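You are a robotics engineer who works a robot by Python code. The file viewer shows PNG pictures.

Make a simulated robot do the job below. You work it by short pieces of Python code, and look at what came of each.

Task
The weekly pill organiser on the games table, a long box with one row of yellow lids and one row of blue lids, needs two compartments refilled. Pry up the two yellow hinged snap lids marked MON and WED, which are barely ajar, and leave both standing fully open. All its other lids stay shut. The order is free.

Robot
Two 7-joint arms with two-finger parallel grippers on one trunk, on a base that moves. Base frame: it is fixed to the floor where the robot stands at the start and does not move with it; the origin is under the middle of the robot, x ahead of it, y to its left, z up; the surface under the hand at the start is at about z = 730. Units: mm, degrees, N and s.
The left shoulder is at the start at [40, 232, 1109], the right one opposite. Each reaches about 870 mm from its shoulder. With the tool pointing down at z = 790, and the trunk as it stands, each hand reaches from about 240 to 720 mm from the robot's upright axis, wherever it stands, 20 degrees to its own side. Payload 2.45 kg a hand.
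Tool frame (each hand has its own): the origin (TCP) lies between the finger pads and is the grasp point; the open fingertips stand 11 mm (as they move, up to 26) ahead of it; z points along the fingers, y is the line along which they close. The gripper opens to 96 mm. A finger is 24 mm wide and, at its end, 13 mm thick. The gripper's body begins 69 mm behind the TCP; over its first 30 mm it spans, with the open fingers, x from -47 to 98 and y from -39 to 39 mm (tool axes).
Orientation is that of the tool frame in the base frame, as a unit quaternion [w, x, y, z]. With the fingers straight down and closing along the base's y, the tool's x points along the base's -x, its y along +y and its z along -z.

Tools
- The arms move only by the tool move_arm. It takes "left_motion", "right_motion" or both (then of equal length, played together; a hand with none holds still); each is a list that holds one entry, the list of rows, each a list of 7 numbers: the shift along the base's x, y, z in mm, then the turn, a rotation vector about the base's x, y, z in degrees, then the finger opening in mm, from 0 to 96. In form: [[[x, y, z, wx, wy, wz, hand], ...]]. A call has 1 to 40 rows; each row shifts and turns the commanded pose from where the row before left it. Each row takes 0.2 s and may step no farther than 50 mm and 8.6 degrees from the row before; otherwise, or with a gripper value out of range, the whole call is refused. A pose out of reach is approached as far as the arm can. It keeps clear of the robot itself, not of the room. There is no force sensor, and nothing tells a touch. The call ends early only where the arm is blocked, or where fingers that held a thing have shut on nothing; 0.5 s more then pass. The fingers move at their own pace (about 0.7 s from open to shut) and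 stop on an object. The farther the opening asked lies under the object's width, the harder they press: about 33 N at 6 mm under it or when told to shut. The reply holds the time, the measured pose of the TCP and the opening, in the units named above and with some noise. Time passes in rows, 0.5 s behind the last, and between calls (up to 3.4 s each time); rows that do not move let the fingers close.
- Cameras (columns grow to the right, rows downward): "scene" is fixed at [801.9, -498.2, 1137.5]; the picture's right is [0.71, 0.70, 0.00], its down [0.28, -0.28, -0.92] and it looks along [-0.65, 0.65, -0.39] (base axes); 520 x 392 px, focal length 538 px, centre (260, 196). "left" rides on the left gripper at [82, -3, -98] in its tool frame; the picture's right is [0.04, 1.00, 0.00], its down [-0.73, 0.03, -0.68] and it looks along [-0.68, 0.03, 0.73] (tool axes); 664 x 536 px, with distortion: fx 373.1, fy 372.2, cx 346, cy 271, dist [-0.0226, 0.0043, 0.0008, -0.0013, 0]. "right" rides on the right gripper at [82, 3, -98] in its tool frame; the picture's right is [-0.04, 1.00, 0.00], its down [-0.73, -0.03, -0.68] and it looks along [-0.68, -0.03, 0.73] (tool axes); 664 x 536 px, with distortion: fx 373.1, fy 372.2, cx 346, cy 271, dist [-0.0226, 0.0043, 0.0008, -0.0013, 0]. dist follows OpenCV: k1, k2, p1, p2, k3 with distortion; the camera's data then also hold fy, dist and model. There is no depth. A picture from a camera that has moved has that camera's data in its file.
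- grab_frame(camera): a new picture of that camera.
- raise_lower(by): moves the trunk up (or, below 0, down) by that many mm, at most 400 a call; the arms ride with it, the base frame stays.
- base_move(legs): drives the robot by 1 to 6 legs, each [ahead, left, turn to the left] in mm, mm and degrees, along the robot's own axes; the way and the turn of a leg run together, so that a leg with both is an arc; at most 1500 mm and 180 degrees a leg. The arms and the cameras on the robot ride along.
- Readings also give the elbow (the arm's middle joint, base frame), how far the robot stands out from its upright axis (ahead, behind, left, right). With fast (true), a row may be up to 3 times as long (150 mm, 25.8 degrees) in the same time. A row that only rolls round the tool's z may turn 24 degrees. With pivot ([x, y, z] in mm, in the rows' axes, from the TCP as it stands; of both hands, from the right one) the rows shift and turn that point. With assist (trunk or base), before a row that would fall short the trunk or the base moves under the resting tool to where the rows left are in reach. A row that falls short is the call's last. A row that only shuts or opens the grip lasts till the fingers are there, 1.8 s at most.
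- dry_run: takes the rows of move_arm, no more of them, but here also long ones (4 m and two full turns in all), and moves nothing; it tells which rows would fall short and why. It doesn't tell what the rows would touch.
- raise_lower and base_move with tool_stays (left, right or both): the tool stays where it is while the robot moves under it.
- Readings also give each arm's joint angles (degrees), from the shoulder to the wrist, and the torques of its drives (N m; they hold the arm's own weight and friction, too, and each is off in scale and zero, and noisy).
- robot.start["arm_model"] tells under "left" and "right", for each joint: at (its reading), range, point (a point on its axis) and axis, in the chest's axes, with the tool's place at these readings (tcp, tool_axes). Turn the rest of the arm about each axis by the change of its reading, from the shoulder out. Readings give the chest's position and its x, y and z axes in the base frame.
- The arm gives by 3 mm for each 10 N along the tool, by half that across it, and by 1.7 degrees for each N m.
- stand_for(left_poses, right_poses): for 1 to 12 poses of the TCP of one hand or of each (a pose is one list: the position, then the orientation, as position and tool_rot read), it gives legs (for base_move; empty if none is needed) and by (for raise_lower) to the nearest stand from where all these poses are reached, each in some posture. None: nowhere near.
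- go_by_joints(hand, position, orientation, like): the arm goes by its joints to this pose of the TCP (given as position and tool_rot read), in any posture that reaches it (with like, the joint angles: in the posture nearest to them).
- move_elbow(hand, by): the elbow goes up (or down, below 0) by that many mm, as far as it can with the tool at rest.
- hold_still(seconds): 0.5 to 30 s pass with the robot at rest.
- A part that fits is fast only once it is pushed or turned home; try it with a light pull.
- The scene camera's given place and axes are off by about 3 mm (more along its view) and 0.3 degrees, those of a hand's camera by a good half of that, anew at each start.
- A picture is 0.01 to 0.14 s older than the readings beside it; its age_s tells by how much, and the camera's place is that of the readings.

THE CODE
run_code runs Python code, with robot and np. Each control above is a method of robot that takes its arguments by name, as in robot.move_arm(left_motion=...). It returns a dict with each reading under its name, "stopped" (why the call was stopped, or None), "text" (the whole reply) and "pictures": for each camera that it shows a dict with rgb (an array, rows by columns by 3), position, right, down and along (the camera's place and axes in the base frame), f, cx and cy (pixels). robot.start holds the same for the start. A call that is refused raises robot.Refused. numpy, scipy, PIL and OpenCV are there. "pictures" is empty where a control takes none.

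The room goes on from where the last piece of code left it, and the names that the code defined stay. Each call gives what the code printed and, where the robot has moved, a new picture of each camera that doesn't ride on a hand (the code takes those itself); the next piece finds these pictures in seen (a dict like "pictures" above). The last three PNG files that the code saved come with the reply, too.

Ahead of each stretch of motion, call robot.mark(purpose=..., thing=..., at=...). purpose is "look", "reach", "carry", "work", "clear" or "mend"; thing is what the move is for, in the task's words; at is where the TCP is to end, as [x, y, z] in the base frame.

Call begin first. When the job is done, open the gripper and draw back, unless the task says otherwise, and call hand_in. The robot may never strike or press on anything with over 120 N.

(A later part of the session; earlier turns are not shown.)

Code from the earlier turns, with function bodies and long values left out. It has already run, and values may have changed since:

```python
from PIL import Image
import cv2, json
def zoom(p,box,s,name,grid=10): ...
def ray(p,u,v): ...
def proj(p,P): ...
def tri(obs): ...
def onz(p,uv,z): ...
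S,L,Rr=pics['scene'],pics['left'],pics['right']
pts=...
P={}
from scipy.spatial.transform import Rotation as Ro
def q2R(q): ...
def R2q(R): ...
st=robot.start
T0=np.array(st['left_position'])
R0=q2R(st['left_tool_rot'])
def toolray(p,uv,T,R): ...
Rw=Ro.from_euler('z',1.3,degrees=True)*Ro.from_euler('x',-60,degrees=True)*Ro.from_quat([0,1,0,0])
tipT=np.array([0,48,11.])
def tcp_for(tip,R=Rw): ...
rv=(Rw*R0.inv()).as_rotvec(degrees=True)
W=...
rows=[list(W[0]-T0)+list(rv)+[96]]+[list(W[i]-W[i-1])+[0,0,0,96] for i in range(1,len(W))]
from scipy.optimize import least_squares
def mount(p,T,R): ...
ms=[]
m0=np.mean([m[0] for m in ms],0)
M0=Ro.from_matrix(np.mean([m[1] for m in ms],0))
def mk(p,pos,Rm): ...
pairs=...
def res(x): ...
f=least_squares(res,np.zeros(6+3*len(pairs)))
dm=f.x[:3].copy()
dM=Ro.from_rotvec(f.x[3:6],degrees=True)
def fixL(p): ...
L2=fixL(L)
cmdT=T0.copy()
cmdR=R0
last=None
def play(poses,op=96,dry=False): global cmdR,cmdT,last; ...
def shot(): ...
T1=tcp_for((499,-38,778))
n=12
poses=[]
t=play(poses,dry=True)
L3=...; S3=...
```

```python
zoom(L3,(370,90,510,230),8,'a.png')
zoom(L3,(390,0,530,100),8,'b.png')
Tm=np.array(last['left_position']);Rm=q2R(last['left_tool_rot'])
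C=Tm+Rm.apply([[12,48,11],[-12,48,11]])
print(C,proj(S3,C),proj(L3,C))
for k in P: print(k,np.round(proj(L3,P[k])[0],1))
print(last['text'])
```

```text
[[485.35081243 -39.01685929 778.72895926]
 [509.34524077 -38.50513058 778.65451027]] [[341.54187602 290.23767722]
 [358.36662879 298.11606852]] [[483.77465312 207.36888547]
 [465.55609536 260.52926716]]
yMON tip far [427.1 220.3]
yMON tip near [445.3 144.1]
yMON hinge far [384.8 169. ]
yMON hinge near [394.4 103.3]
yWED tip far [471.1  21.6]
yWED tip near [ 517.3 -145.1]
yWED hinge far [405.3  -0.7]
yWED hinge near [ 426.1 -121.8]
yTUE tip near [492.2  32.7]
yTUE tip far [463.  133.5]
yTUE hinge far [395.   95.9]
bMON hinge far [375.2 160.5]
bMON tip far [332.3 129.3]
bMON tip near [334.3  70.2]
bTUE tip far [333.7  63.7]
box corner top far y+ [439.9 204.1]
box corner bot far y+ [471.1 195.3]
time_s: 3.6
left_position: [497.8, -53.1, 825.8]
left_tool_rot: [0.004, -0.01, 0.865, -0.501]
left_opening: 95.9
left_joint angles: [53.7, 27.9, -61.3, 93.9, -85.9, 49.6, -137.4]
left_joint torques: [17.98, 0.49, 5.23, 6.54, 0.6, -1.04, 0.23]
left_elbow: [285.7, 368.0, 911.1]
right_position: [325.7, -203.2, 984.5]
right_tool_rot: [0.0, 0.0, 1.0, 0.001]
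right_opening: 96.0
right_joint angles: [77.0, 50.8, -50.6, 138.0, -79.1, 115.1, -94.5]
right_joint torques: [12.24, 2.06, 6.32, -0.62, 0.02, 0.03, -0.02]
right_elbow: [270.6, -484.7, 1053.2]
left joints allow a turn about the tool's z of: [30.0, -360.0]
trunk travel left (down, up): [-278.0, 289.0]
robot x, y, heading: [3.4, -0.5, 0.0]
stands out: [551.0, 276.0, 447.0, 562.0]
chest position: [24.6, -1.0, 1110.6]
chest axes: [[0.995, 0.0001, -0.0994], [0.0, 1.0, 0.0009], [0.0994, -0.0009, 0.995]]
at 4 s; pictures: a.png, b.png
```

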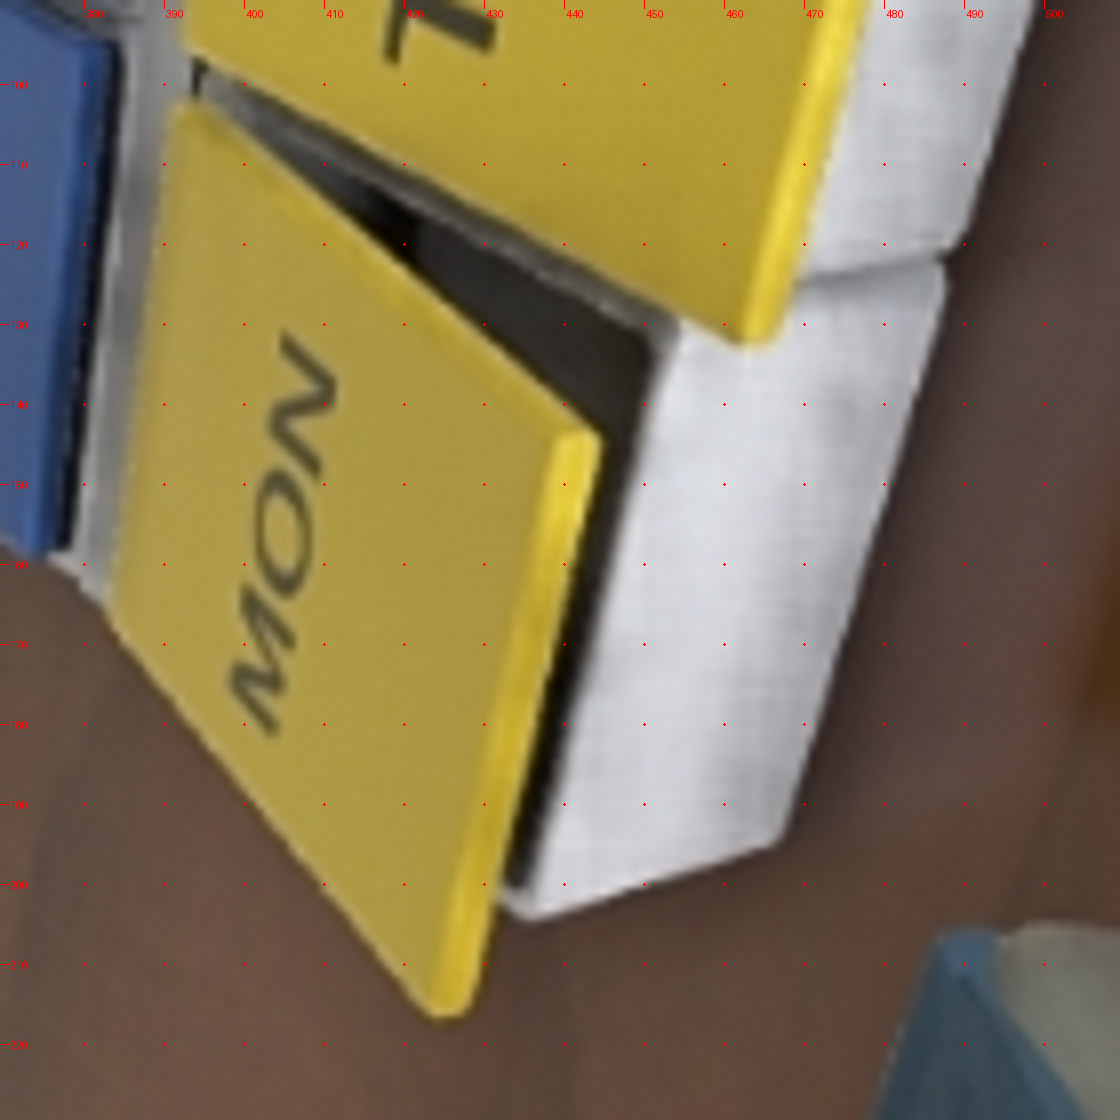

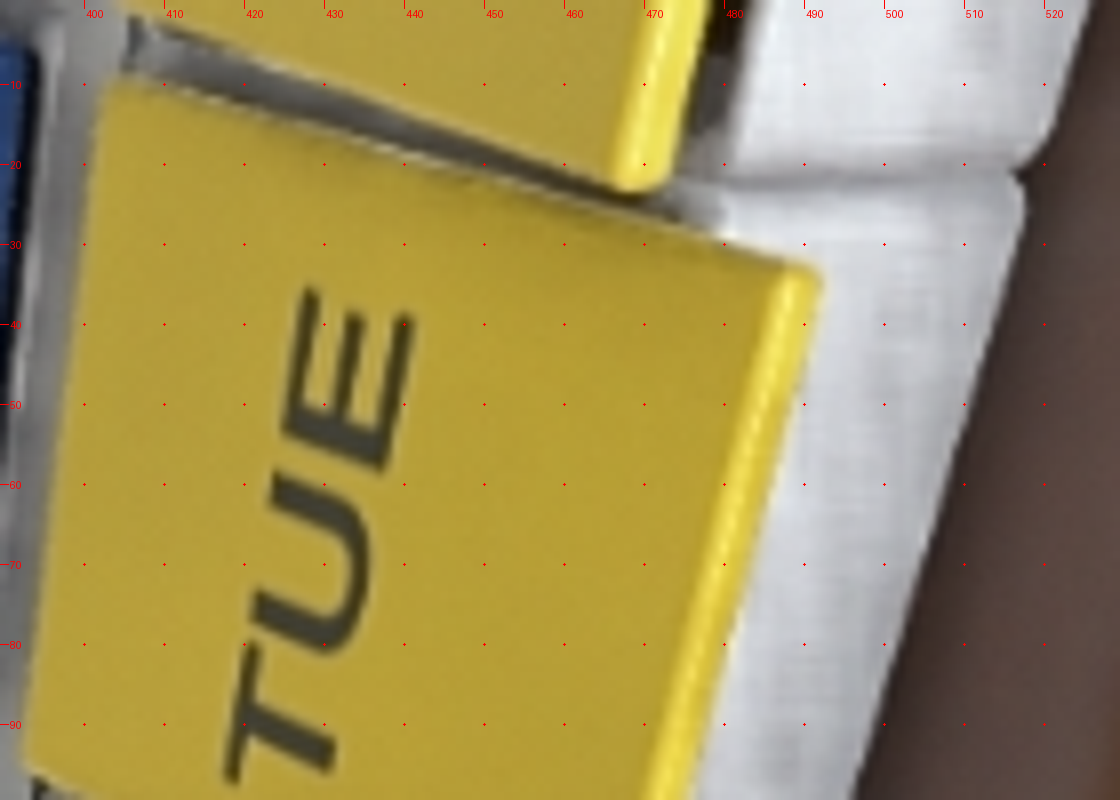

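```python
add={'yMON tip far':(423,216.8),'yMON tip near':(438.7,143.5),'yMON hinge far':(382.5,166.5),'yMON hinge near':(391.3,102.8),'yWED tip far':(465.8,23.5),'yTUE tip near':(487,32.3),'yTUE tip far':(461,133),'yTUE hinge far':(392,95.3),'bMON hinge far':(372.7,159),'box corner top far y+':(435,205),'box corner bot far y+':(467,195.5)}
for k,uv in add.items():
    X,e=tri([((L2 if p is L else p),u) for p,u in pts[k]]+[(L3,uv)]*3);P[k]=X;print(k,np.round(X,1),e)
for uv in [(454,131),(436,200),(480.5,19),(484,1)]: print('wall top',onz(L3,uv,752.5))
for uv in [(487.5,126),(468,193),(517.5,26)]: print('wall bot',onz(L3,uv,730))
```

```text
yMON tip far [517.7 -75.7 766.9] [array([-0.1, -2. ]), array([-0.9, -0.5]), array([-2.5, -0.5]), array([1.3, 1.6]), array([1.3, 1.6]), array([1.3, 1.6])]
yMON tip near [481.1 -76.4 767. ] [array([-0.4, -1.7]), array([-0.3, -0.1]), array([-2.3,  1.3]), array([2.1, 0.2]), array([2.1, 0.2]), array([2.1, 0.2])]
yMON hinge far [ 518.7 -125.8  756.1] [array([-0.5, -1.4]), array([-0.6, -0.3]), array([-1.4, -0.4]), array([0.7, 1.2]), array([0.7, 1.2]), array([0.7, 1.2])]
yMON hinge near [ 483.3 -126.3  755.4] [array([-0.1, -1.2]), array([-0.2,  0.2]), array([-1.2,  0.3]), array([1. , 0.2]), array([1. , 0.2]), array([1. , 0.2])]
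yWED tip far [439.3 -77.3 766.9] [array([ 0.5, -1.4]), array([0.1, 0.3]), array([-2.5,  0.7]), array([ 1.8, -1. ]), array([ 1.8, -1. ]), array([ 1.8, -1. ])]
yTUE tip near [442.8 -77.6 755.5] [array([-0.4, -0.4]), array([-1.3,  0.5]), array([1.3, 0.5]), array([1.3, 0.5]), array([1.3, 0.5])]
yTUE tip far [476.9 -74.1 759.4] [array([-0. ,  0.5]), array([-0.5, -0.3]), array([ 0.4, -0. ]), array([ 0.4, -0. ]), array([ 0.4, -0. ])]
yTUE hinge far [ 479.7 -126.5  755.5] [array([-0.1, -1.2]), array([-0.3, -0. ]), array([-1.2,  0.4]), array([1. , 0.2]), array([1. , 0.2]), array([1. , 0.2])]
bMON hinge far [ 518.8 -136.2  755.8] [array([-0.2, -1.5]), array([-0.6,  0.3]), array([-1.3, -0.5]), array([0.8, 0.7]), array([0.8, 0.7]), array([0.8, 0.7])]
box corner top far y+ [519.4 -84.  752.2] [array([-1.1, -0.6]), array([-0.4,  2. ]), array([ 1.2, -0.2]), array([ 1.2, -0.2]), array([ 1.2, -0.2])]
box corner bot far y+ [520.5 -84.7 729.2] [array([-0.3, -0.4]), array([-1.1,  0.9]), array([1. , 0.1]), array([1. , 0.1]), array([1. , 0.1])]
wall top [481.4010519  -84.44141371 752.5       ]
wall top [516.7760759  -84.59289349 752.5       ]
wall top [440.1309246  -85.40521911 752.5       ]
wall top [434.78731033 -85.86636103 752.5       ]
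wall bot [483.15748456 -85.6591865  730.        ]
wall bot [518.64498563 -84.59095956 730.        ]
wall bot [443.28395897 -86.31604815 730.        ]
at 4 s; pictures: none, as the robot has not moved
```

```python
def tipnow(): return cmdT+cmdR.apply(tipT)
def tips(l): return [(tcp_for(t),Rw) for t in l]
def fl(v): return [float(x) for x in v]
path=[(499.3,-45,773),(499.8,-57,765.5),(500.3,-68,759.5),(500.5,-76,757),(500.5,-80.5,756.5),(500.5,-82,756.5)]
robot.mark(purpose='reach',thing='yellow MON lid',at=fl(tcp_for(path[-1])))
play(tips(path))
L4,S4=shot()
zoom(L4,(380,80,620,340),4,'a.png',20)
zoom(S4,(220,230,400,392),6,'b.png')
```

```text
stopped None tip [499.2 -83.3 757.2] cmd tip [500.5 -82.  756.5] roterr [-0.16  0.17 -0.08]
[53.6, 21.5, -63.7, 88.5, -89.1, 47.2, -137.3] [19.06, -0.17, 5.36, 6.66, 0.66, -1.01, 0.15] [291.5, 334.0, 898.1]
at 5 s; pictures: scene, a.png, b.png
```

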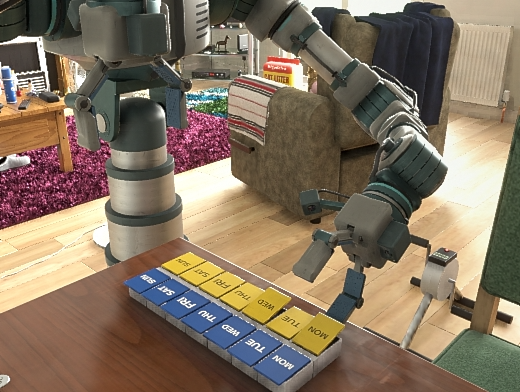

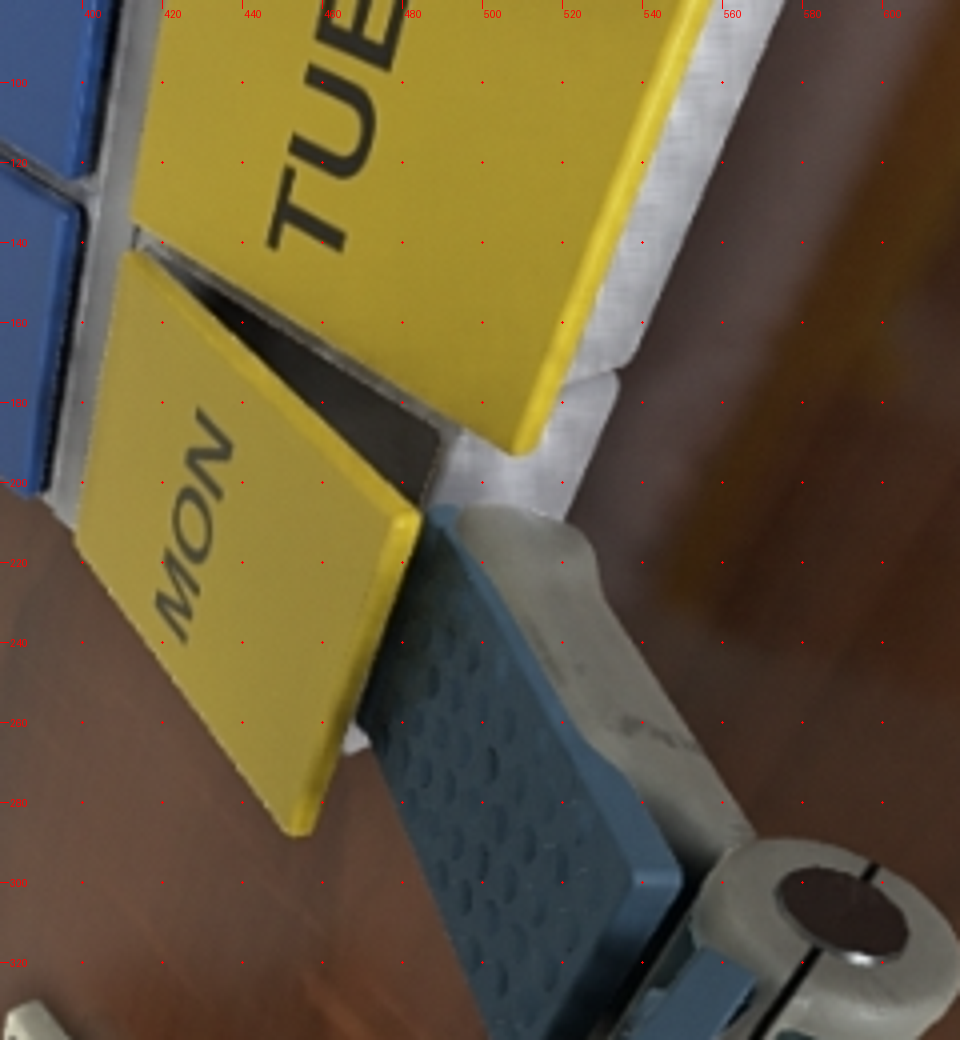

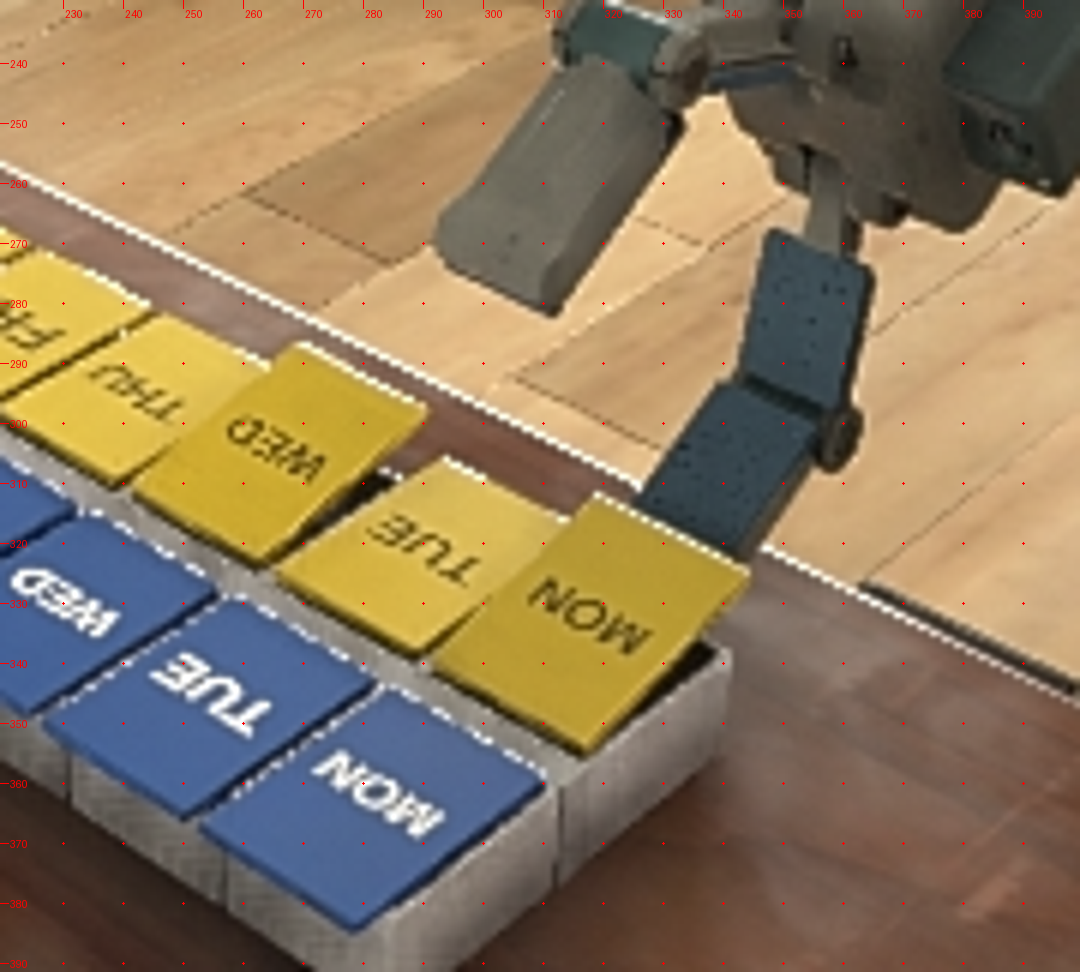

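```python
yaw=np.radians(1.3); ey=np.array([-np.sin(yaw),np.cos(yaw),0]); ex=np.array([np.cos(yaw),np.sin(yaw),0]); ez=np.array([0,0,1.])
HM=np.array([501.5,-125.7,754.0])
def arc(H,angs,r=43.7): return [H+r*(np.cos(np.radians(a))*ey+np.sin(np.radians(a))*ez) for a in angs]
path=arc(HM,[7,11,15,20,26,32,38,44,50,55])
robot.mark(purpose='work',thing='yellow MON lid',at=fl(tcp_for(path[-1])))
play(tips(path))
L5,S5=shot()
zoom(L5,(380,80,660,360),4,'a.png',20)
zoom(S5,(220,230,400,392),6,'b.png')
```

```text
stopped None tip [ 500.  -100.9  790. ] cmd tip [ 500.9 -100.6  789.8] roterr [-0.    0.18 -0.08]
[56.9, 19.9, -64.1, 90.1, -91.0, 48.1, -131.3] [19.25, -0.9, 5.75, 6.09, 0.69, -1.17, 0.08] [306.3, 324.3, 913.3]
at 8 s; pictures: scene, a.png, b.png
```

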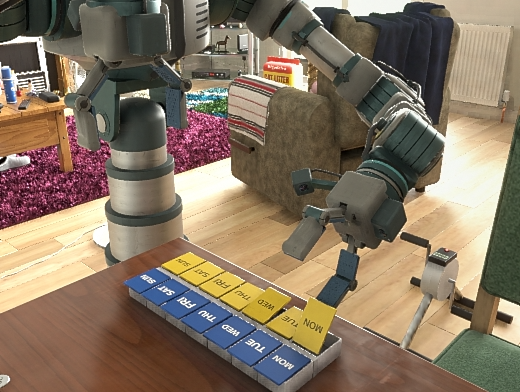

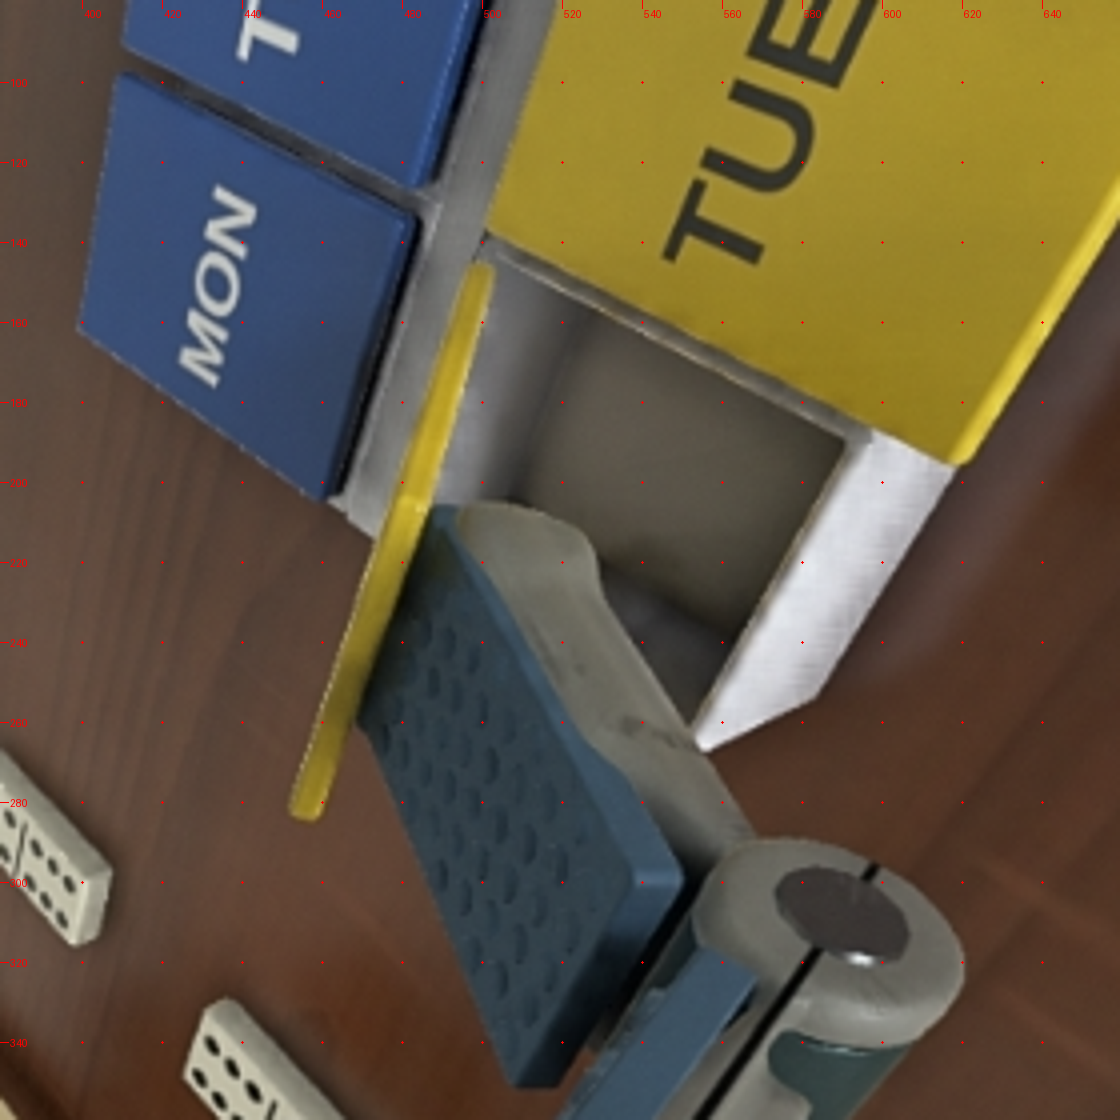

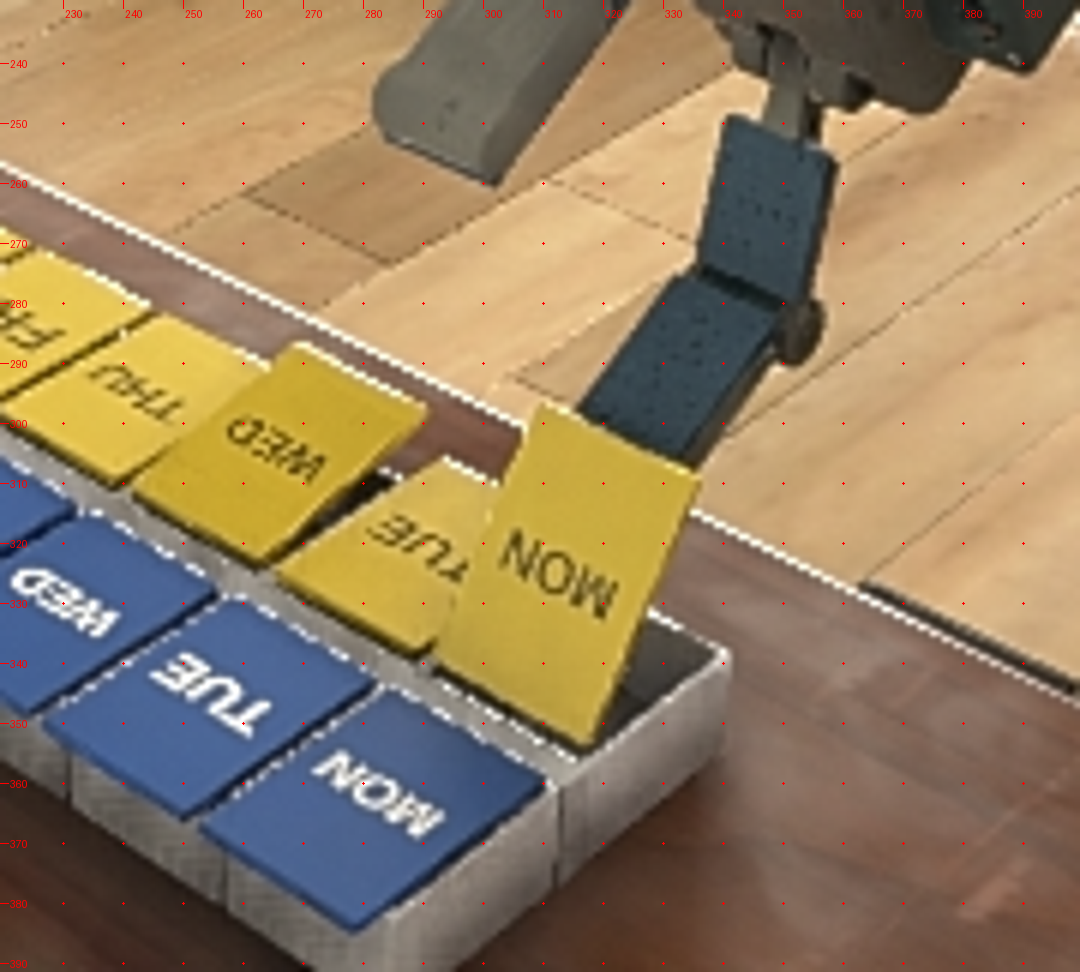

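```python
def boxshift(Sx):
    out=[]
    for b in [(245,352,305,390),(125,268,175,305)]:
        g=lambda p:cv2.cvtColor(p['rgb'],cv2.COLOR_RGB2GRAY).astype(np.float32)
        t=g(S)[b[1]:b[3],b[0]:b[2]]
        w=np.array([[1,0,b[0]],[0,1,b[1]]],np.float32)
        try:
            cc,w=cv2.findTransformECC(t,g(Sx),w,cv2.MOTION_TRANSLATION,(3,100,1e-6),None,1)
            out.append((round(cc,3),np.round(w[:,2]-b[:2],2)))
        except Exception as e: out.append(None)
    return out
def lidang(p,uv,H,dx):
    def r(x): return proj(p,H+dx*ex+x[1]*(np.cos(np.radians(x[0]))*ey+np.sin(np.radians(x[0]))*ez))[0]-uv
    return np.round(least_squares(r,[80,51]).x,1)
path=arc(HM,[60,67,74,81,87,92,95])
robot.mark(purpose='work',thing='yellow MON lid',at=fl(tcp_for(path[-1])))
play(tips(path))
L6,S6=shot()
print(boxshift(S5),boxshift(S6))
zoom(L6,(380,80,660,360),4,'a.png',20)
zoom(S6,(220,230,400,392),6,'b.png')
```

```text
stopped None tip [ 500.4 -129.4  798.1] cmd tip [ 501.6 -129.5  797.5] roterr [-0.    0.18 -0.08]
[58.6, 15.8, -65.2, 87.8, -93.1, 47.5, -128.6] [19.42, -1.67, 5.3, 7.12, 0.44, -1.35, 0.2] [317.8, 297.8, 916.3]
[(0.976, array([0.02, 0.02])), (0.998, array([ 0.01, -0.  ]))] [(0.897, array([-4.  ,  2.23])), (0.911, array([-0.19, -0.28]))]
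at 10 s; pictures: scene, a.png, b.png
```

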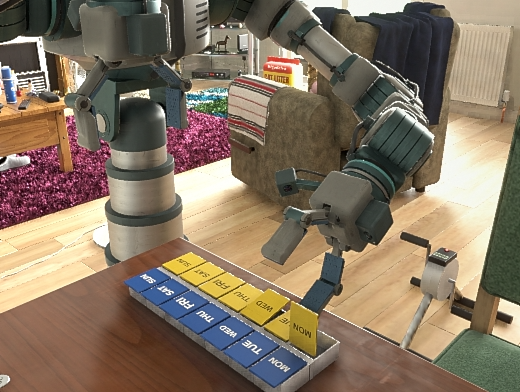

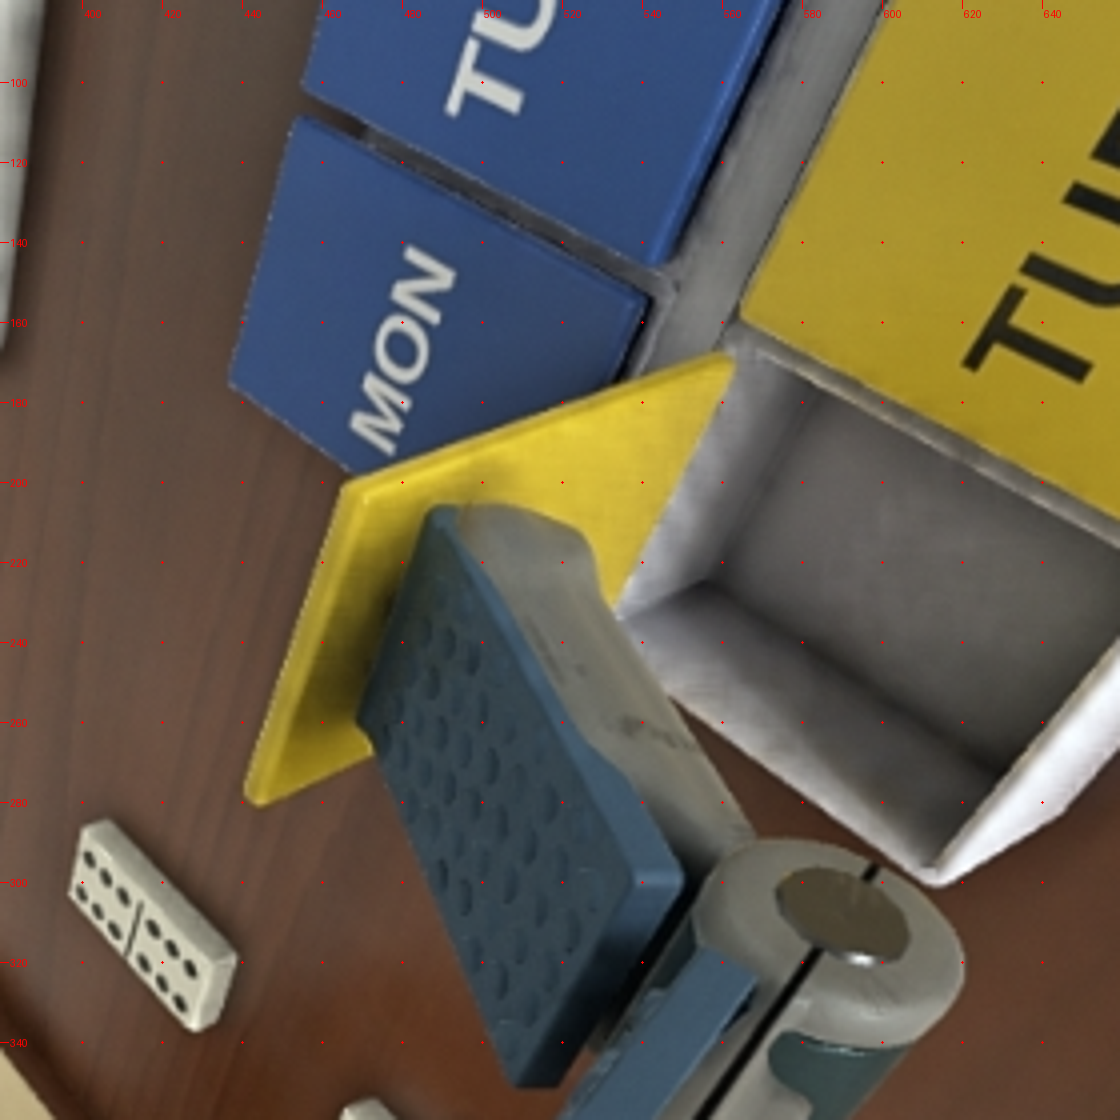

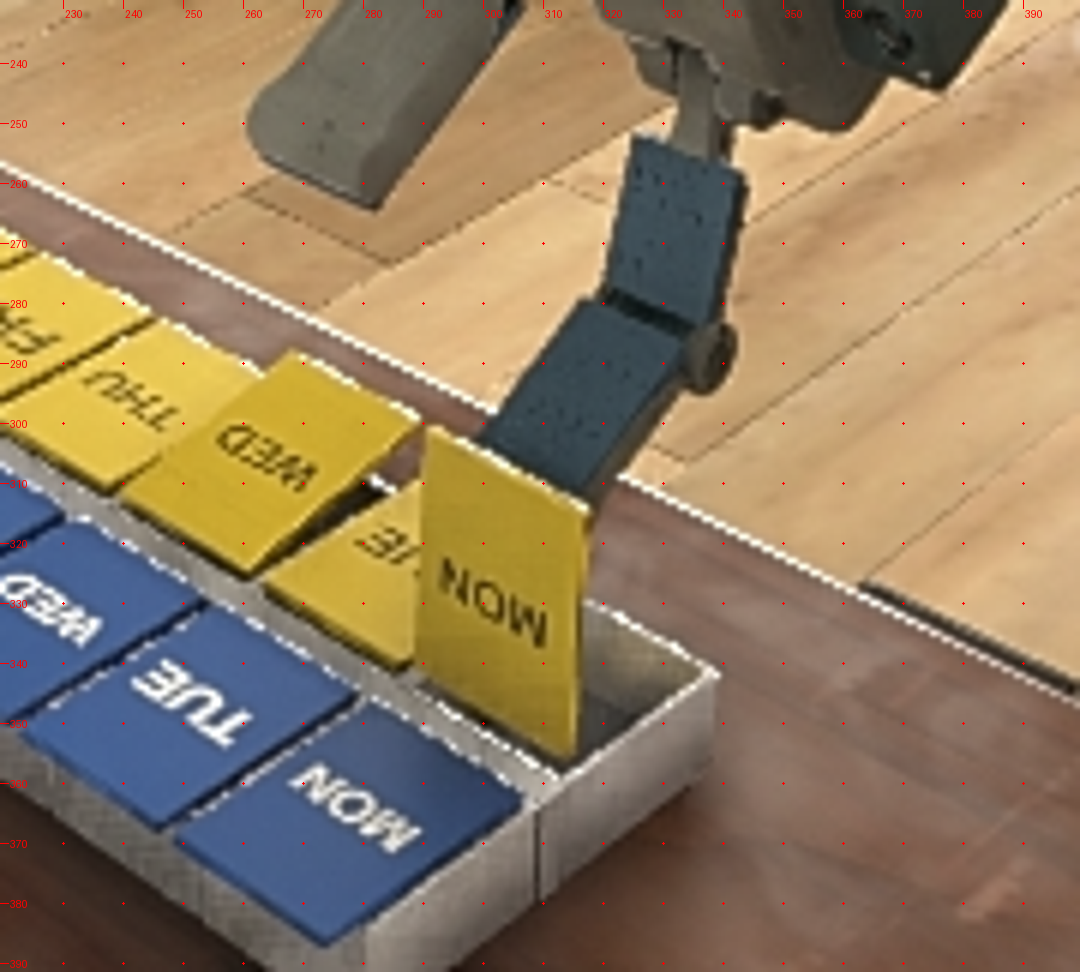

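```python
zoom(S6,(240,280,350,392),10,'b.png')
zoom(L6,(420,130,600,300),6,'a.png',10)
Q={}
for k,o in {'tip near':[(S6,(290,300.5)),(L6,(464.7,200.5))],'tip far':[(S6,(316.5,314.5)),(L6,(440.3,279.5))],'hinge near':[(S6,(288,341.7)),(L6,(558,167.3))],
 'bMON tip far':[(S6,(273.7,386)),(L6,(436.5,175.7))],'bMON tip near':[(S6,(248.5,369)),(L6,(453.7,108.5))],'yTUE hinge far':[(S6,(286,340)),(L6,(564.3,158.5))],'corner':[(S6,(339.3,341.5)),(L6,(612.5,301))]}.items():
    X,e=tri(o);Q[k]=X;print(k,np.round(X,1),e)
d=Q['tip near']-Q['hinge near'];print(np.degrees(np.arctan2(d[2],d[1])),np.linalg.norm(d))
r=robot.grab_frame(camera='right');R6=r['pictures']['right'];zoom(R6,(345,100,515,290),6,'c.png')
```

```text
tip near [ 483.2 -131.8  808. ] [array([-0.9, -0. ]), array([0.7, 2.8])]
tip far [ 519.3 -131.6  807.8] [array([-1. ,  0.2]), array([0.4, 2.7])]
hinge near [ 484.3 -134.6  756. ] [array([-0.9, -0. ]), array([0.6, 2.5])]
bMON tip far [ 519.5 -195.   755.8] [array([-1.1, -0.1]), array([0.6, 1.9])]
bMON tip near [ 483.5 -194.9  755.2] [array([-1.2, -0.3]), array([0.9, 2.6])]
yTUE hinge far [ 480.5 -133.9  755.8] [array([-1., -0.]), array([0.7, 2.9])]
corner [521.8 -92.  752.5] [array([-1.4,  0.4]), array([0.6, 4.2])]
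86.91174470690305 52.09715716009502
at 10 s; pictures: b.png, a.png, c.png
```

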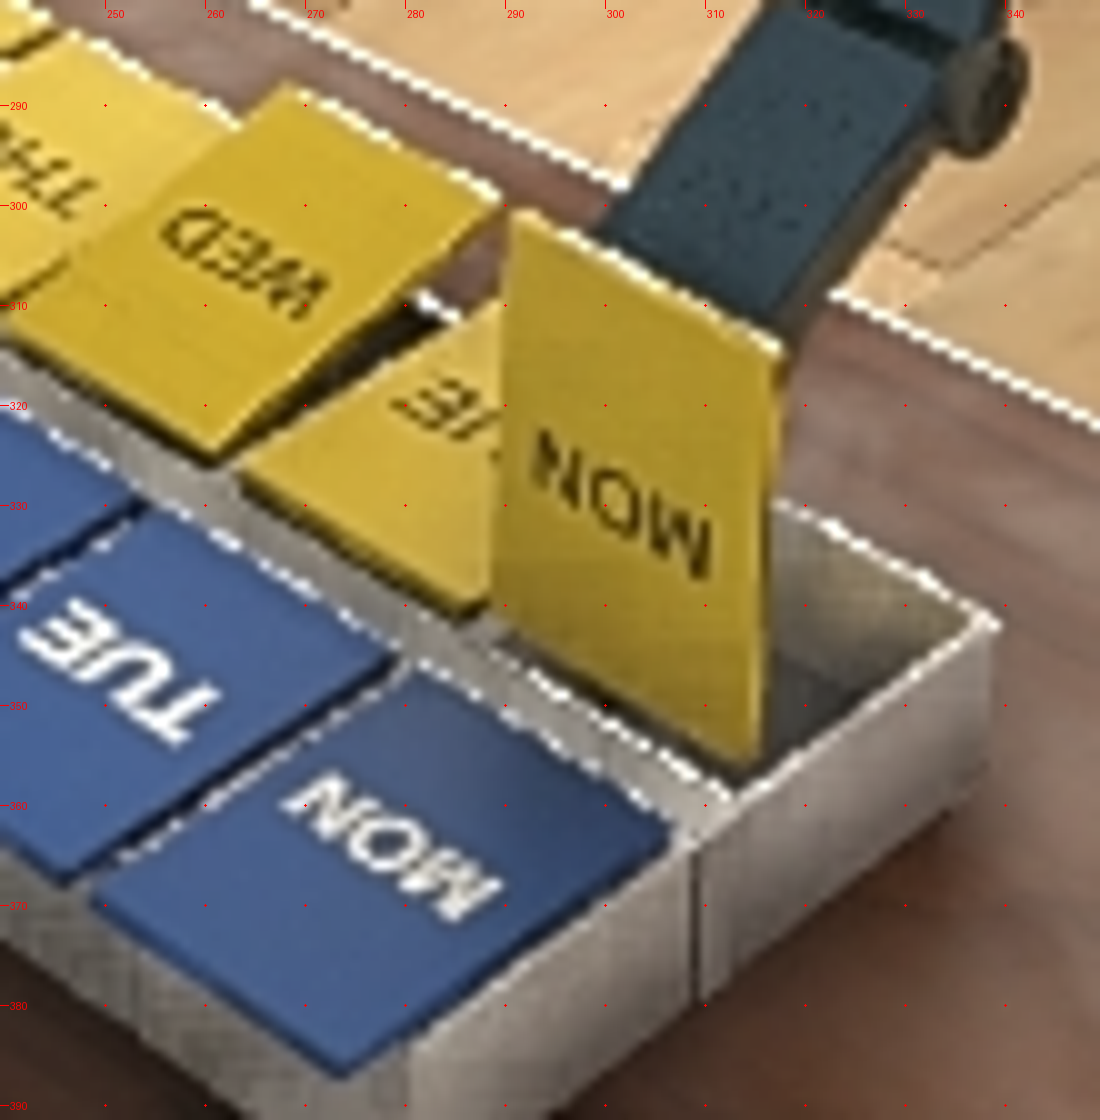

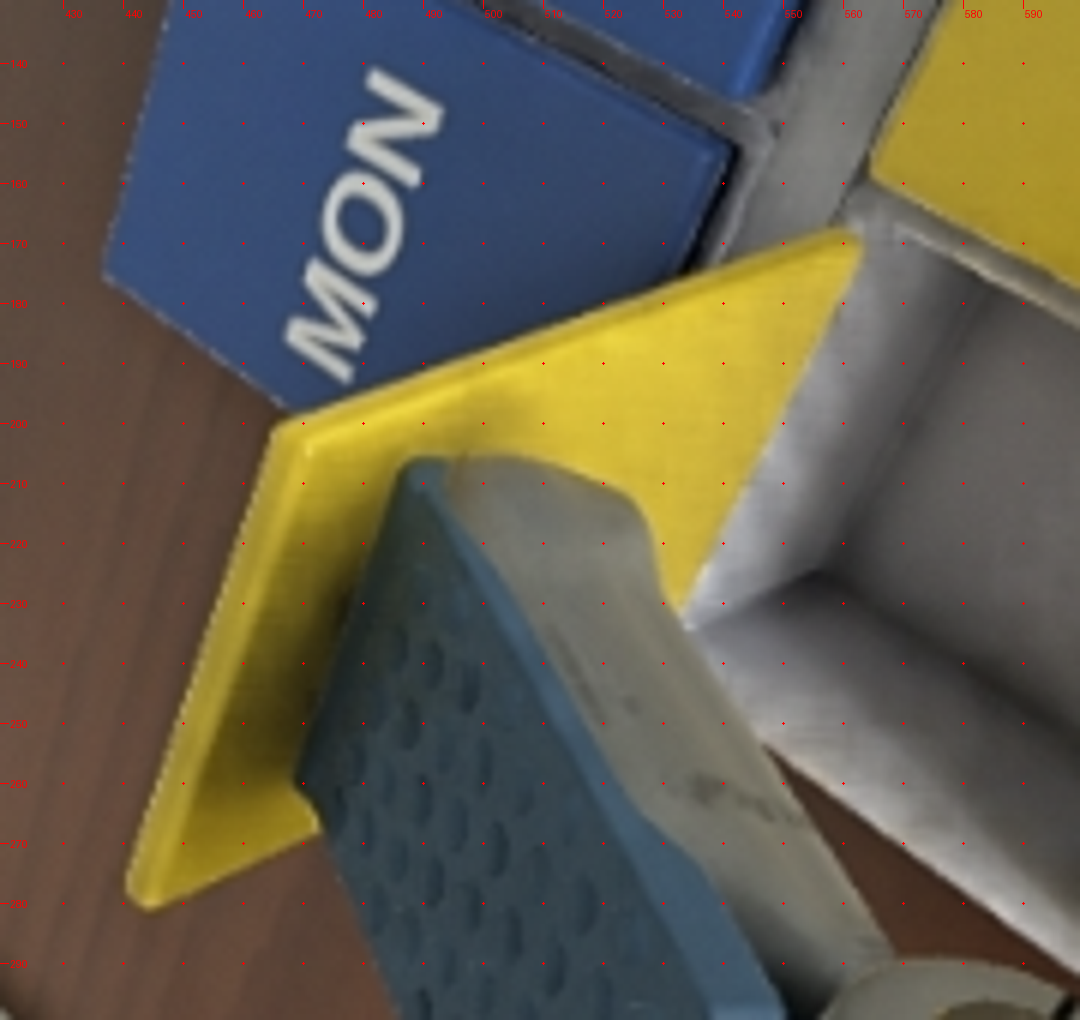

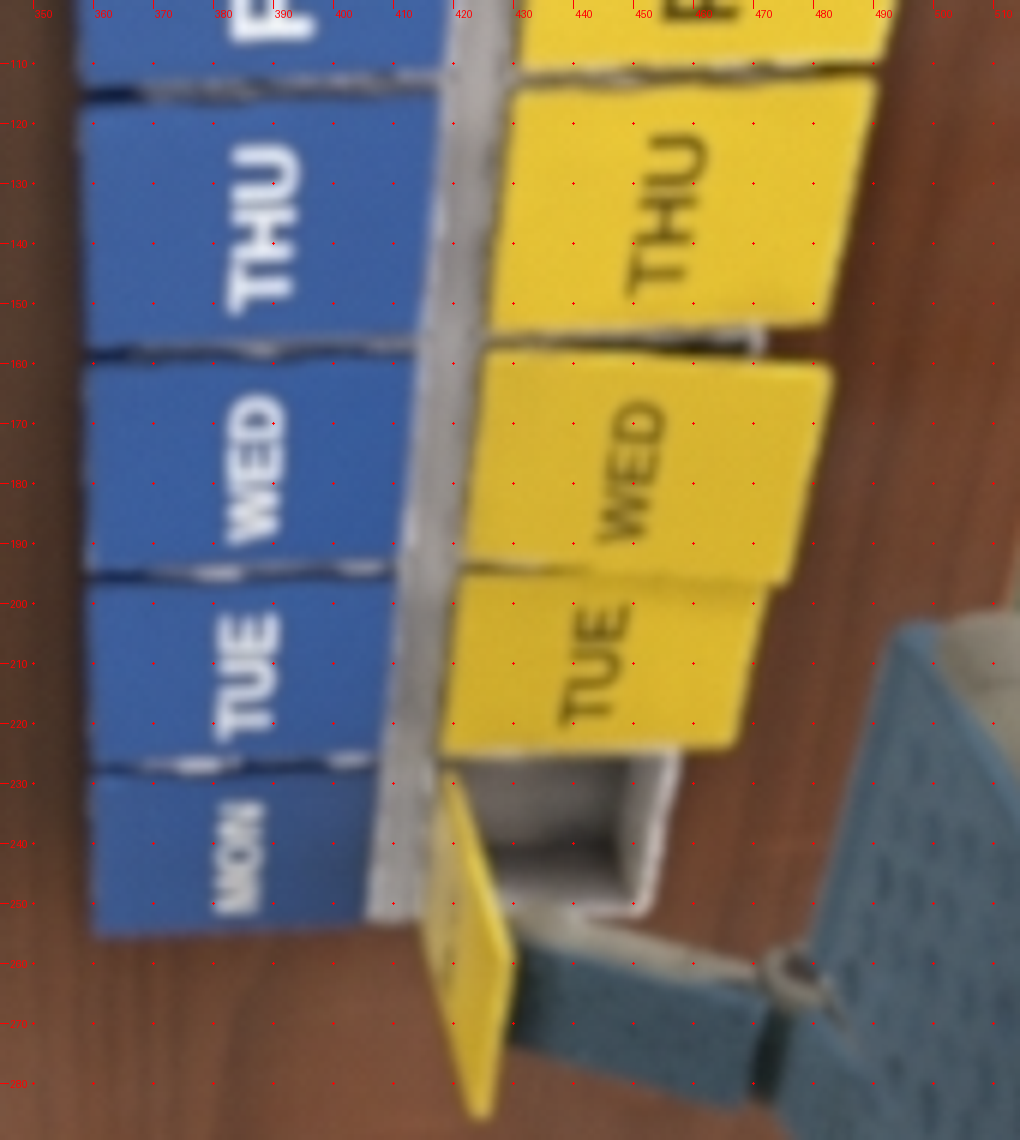

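```python
t=tipnow()
path=[t+[0,-0.7,-1.5],t+[0,-1.5,-3],t+[0,-2.2,-4.5]]
robot.mark(purpose='work',thing='yellow MON lid',at=fl(tcp_for(path[-1])))
play(tips(path))
L7,S7=shot()
print(boxshift(S6),boxshift(S7))
zoom(S7,(240,280,350,392),10,'b.png')
zoom(L7,(420,130,600,300),6,'a.png',10)
```

```text
stopped None tip [ 500.2 -131.7  793.3] cmd tip [ 501.6 -131.7  793. ] roterr [-0.16  0.23  0.02]
[58.3, 15.5, -65.4, 87.2, -93.2, 47.2, -129.0] [19.33, -1.47, 5.17, 6.86, 0.47, -1.27, 0.11] [316.5, 296.1, 916.5]
[(0.897, array([-4.  ,  2.23])), (0.911, array([-0.19, -0.28]))] [(0.874, array([-5.57,  3.16])), (0.89, array([-0.35, -0.39]))]
at 11 s; pictures: scene, b.png, a.png
```

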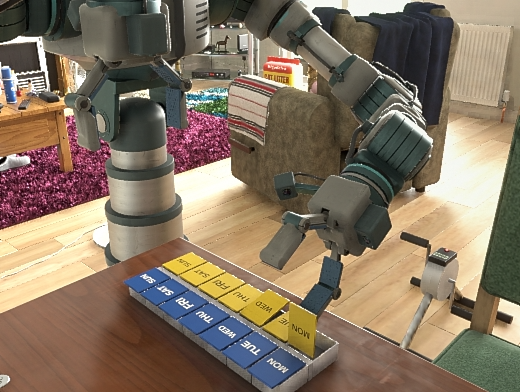

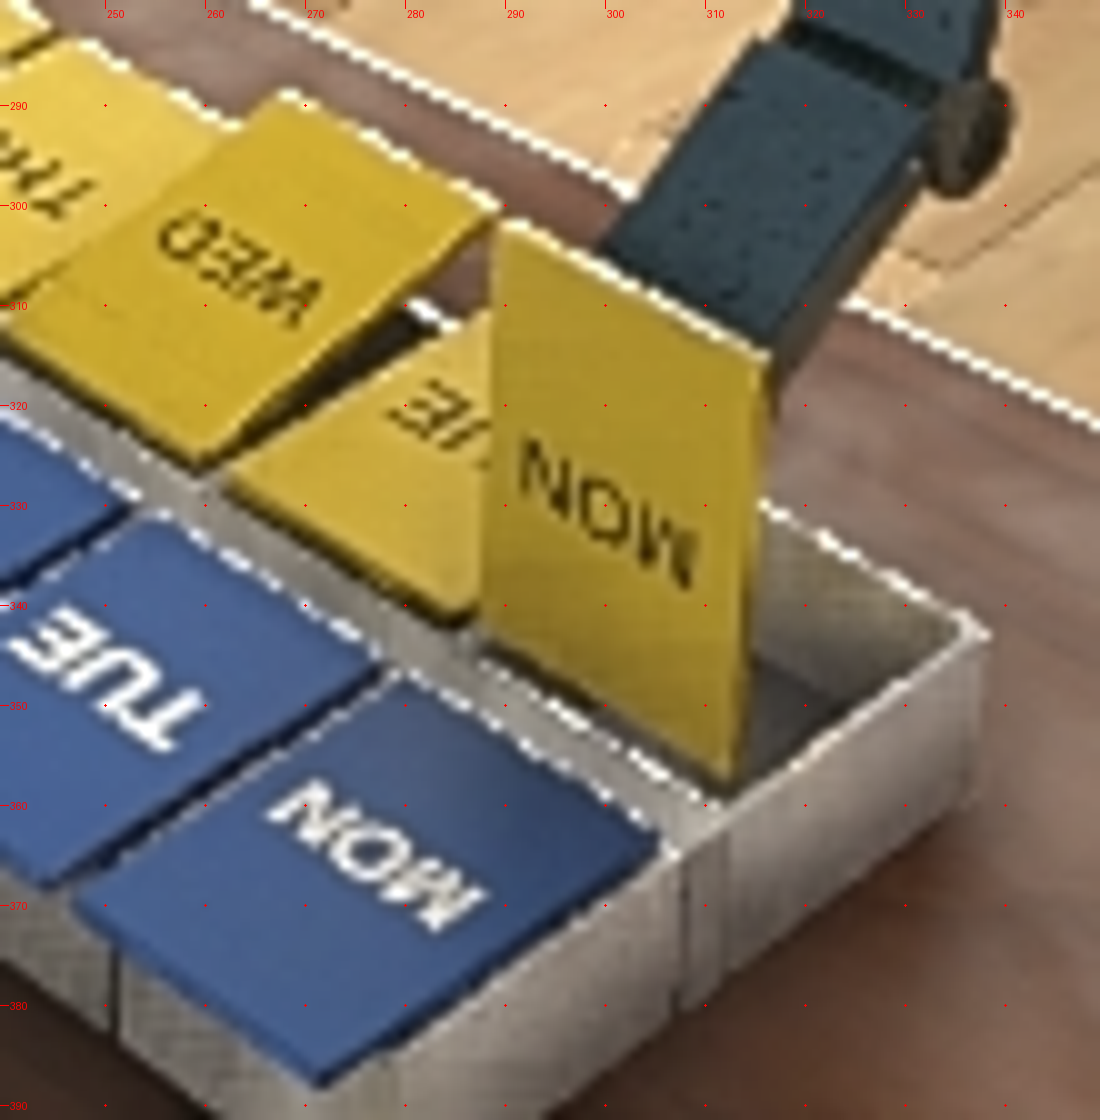

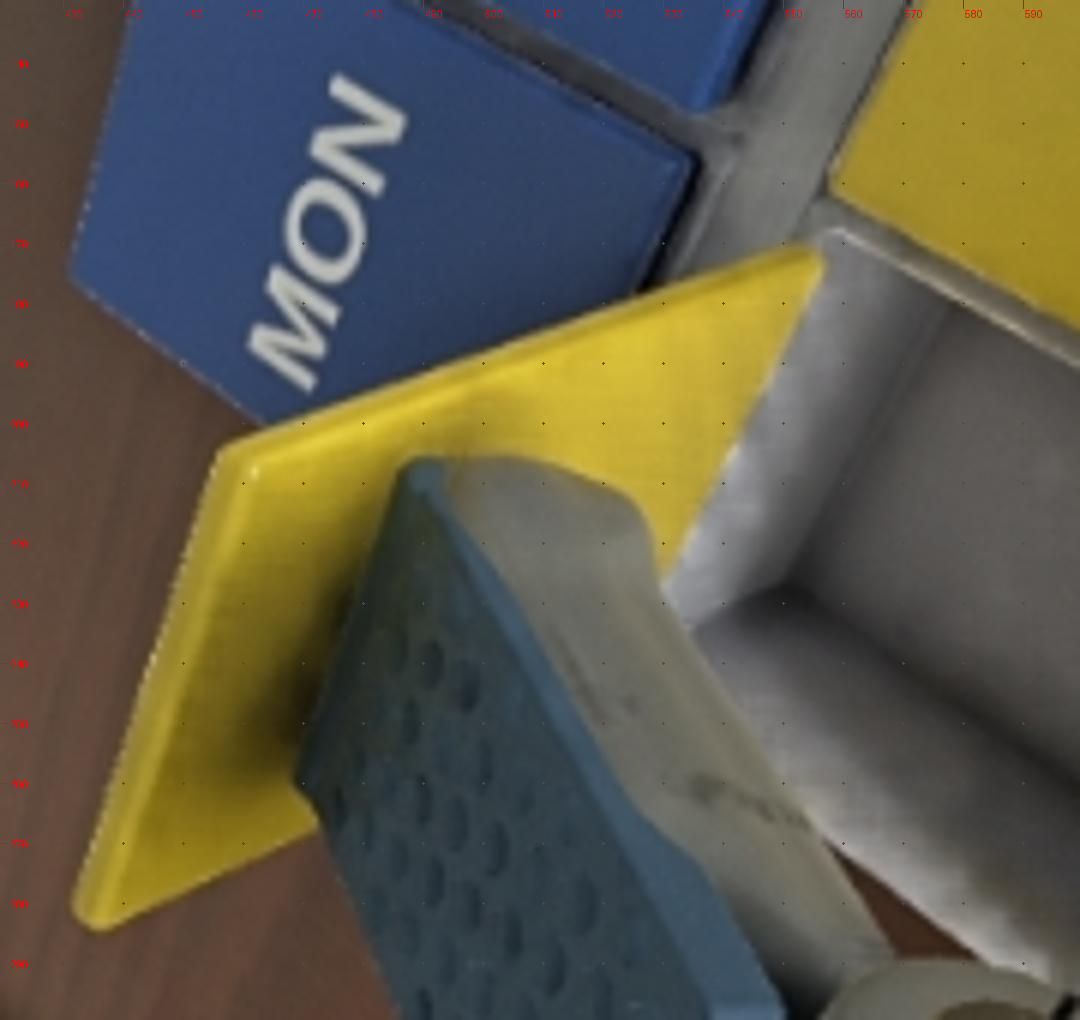

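```python
from scipy.ndimage import map_coordinates, gaussian_filter
def boxpose(pairs,x0=(0,-5,-2)):
    # rigid planar shift of the blue lids' top against the start pictures
    gx,gy=np.meshgrid(np.arange(290,515,1.0),np.arange(-188,-142,1.0)); G=np.c_[gx.ravel(),gy.ravel(),np.full(gx.size,755.5)]
    c=np.array([385,-133,755.5])
    dat=[]
    for a,b in pairs:
        ga=gaussian_filter(a['rgb'][...,0].astype(float),1.2);gb=gaussian_filter(b['rgb'][...,0].astype(float),1.2)
        uv=proj(a,G); dat.append((map_coordinates(ga,uv[:,::-1].T,order=1),gb,b))
    def mv(x,G): return Ro.from_euler('z',x[2],degrees=True).apply(G-c)+c+[x[0],x[1],0]
    def r(x):
        return np.concatenate([map_coordinates(gb,proj(b,mv(x,G))[:,::-1].T,order=1)-va for va,gb,b in dat])
    f=least_squares(r,np.array(x0,float)+1e-2,diff_step=1e-2,loss='soft_l1',f_scale=15)
    return f.x,(lambda X:mv(f.x,np.array(X,float)))
R7=robot.grab_frame(camera='right')['pictures']['right']
print(boxpose([(S,S7)])[0],boxpose([(Rr,R7)])[0])
bx,mv=boxpose([(S,S7),(Rr,R7)]);print(bx)
print('WED tip far',mv(P['yWED tip far']),'MON hinge',mv(HM),'WED hinge',mv(HM-78.8*ex))
for k,o in {'tip near':[(S7,(288.7,301.3)),(L7,(455.5,204))],'hinge near':[(S7,(287,342.5)),(L7,(551.3,170.3))]}.items():
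    X,e=tri(o);Q[k]=X;print(k,np.round(X,1),e)
d=Q['tip near']-Q['hinge near'];print(np.degrees(np.arctan2(d[2],d[1])),np.linalg.norm(d))
```

```text
[ 0.30882106 -3.50295429 -2.02401514] [ 0.22119716 -3.69069537 -2.01097664]
[ 0.26973593 -3.57297684 -2.012439  ]
WED tip far [441.45955708 -82.82038069 766.93919128] MON hinge [ 501.95423204 -133.36854747  754.        ] WED hinge [ 423.16032377 -132.38874151  754.        ]
tip near [ 483.  -132.4  807.1] [array([-0.2, -0. ]), array([0.1, 0.6])]
hinge near [ 484.2 -135.2  755.1] [array([-0.3, -0. ]), array([0.2, 0.9])]
86.94829933108613 52.07782387552915
at 11 s; pictures: none, as the robot has not moved
```

```python
HW=mv(HM-78.8*ex)
yaw=np.radians(1.3+bx[2]); ey=np.array([-np.sin(yaw),np.cos(yaw),0]); ex=np.array([np.cos(yaw),np.sin(yaw),0])
Rw0=Rw; Rw=Ro.from_euler('z',bx[2],degrees=True)*Rw0
def tcp_for(tip,R=None): return np.array(tip)-(Rw if R is None else R).apply(tipT)
path=[(501.4,-126,794),(499,-110,796),(488,-88,795),(468,-70,790),(446,-62,780),(431,-62,770),(424.5,-66,762),(423.7,-72,758.5)]
poses=[]
for i,t in enumerate(path):
    R=Ro.from_euler('z',bx[2]*i/(len(path)-1),degrees=True)*Rw0; poses.append((tcp_for(t,R),R))
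t=play(poses,dry=True);print(t)
if 'every row' in t:
    robot.mark(purpose='reach',thing='yellow WED lid',at=fl(poses[-1][0]))
    play(poses)
    L8,S8=shot()
    print(boxshift(S8))
    for k in ['yWED tip far','yTUE tip near','yTUE hinge far']: print(k,proj(L8,mv(P[k])))
    print('WED tip near',proj(L8,mv(P['yWED tip far'])-36.6*ex))
    zoom(L8,(300,80,580,360),4,'a.png',20)
    zoom(S8,(200,230,380,392),6,'b.png')
```

```text
every row is in reach
stopped None tip [421.5 -73.  759.4] cmd tip [423.7 -72.  758.5] roterr [0.16 0.07 0.14]
[49.6, 28.4, -66.8, 105.0, -97.3, 44.3, -127.0] [15.87, 0.39, 4.71, 7.96, 0.53, -1.3, 0.22] [268.7, 371.0, 891.0]
[(0.865, array([-5.57,  3.16])), (0.887, array([-0.36, -0.39]))]
yWED tip far [[425.71207448 266.90907921]]
yTUE tip near [[444.72848302 264.01962228]]
yTUE hinge far [[372.56842789 259.32382561]]
WED tip near [[445.6956017 186.6106966]]
at 13 s; pictures: scene, a.png, b.png
```

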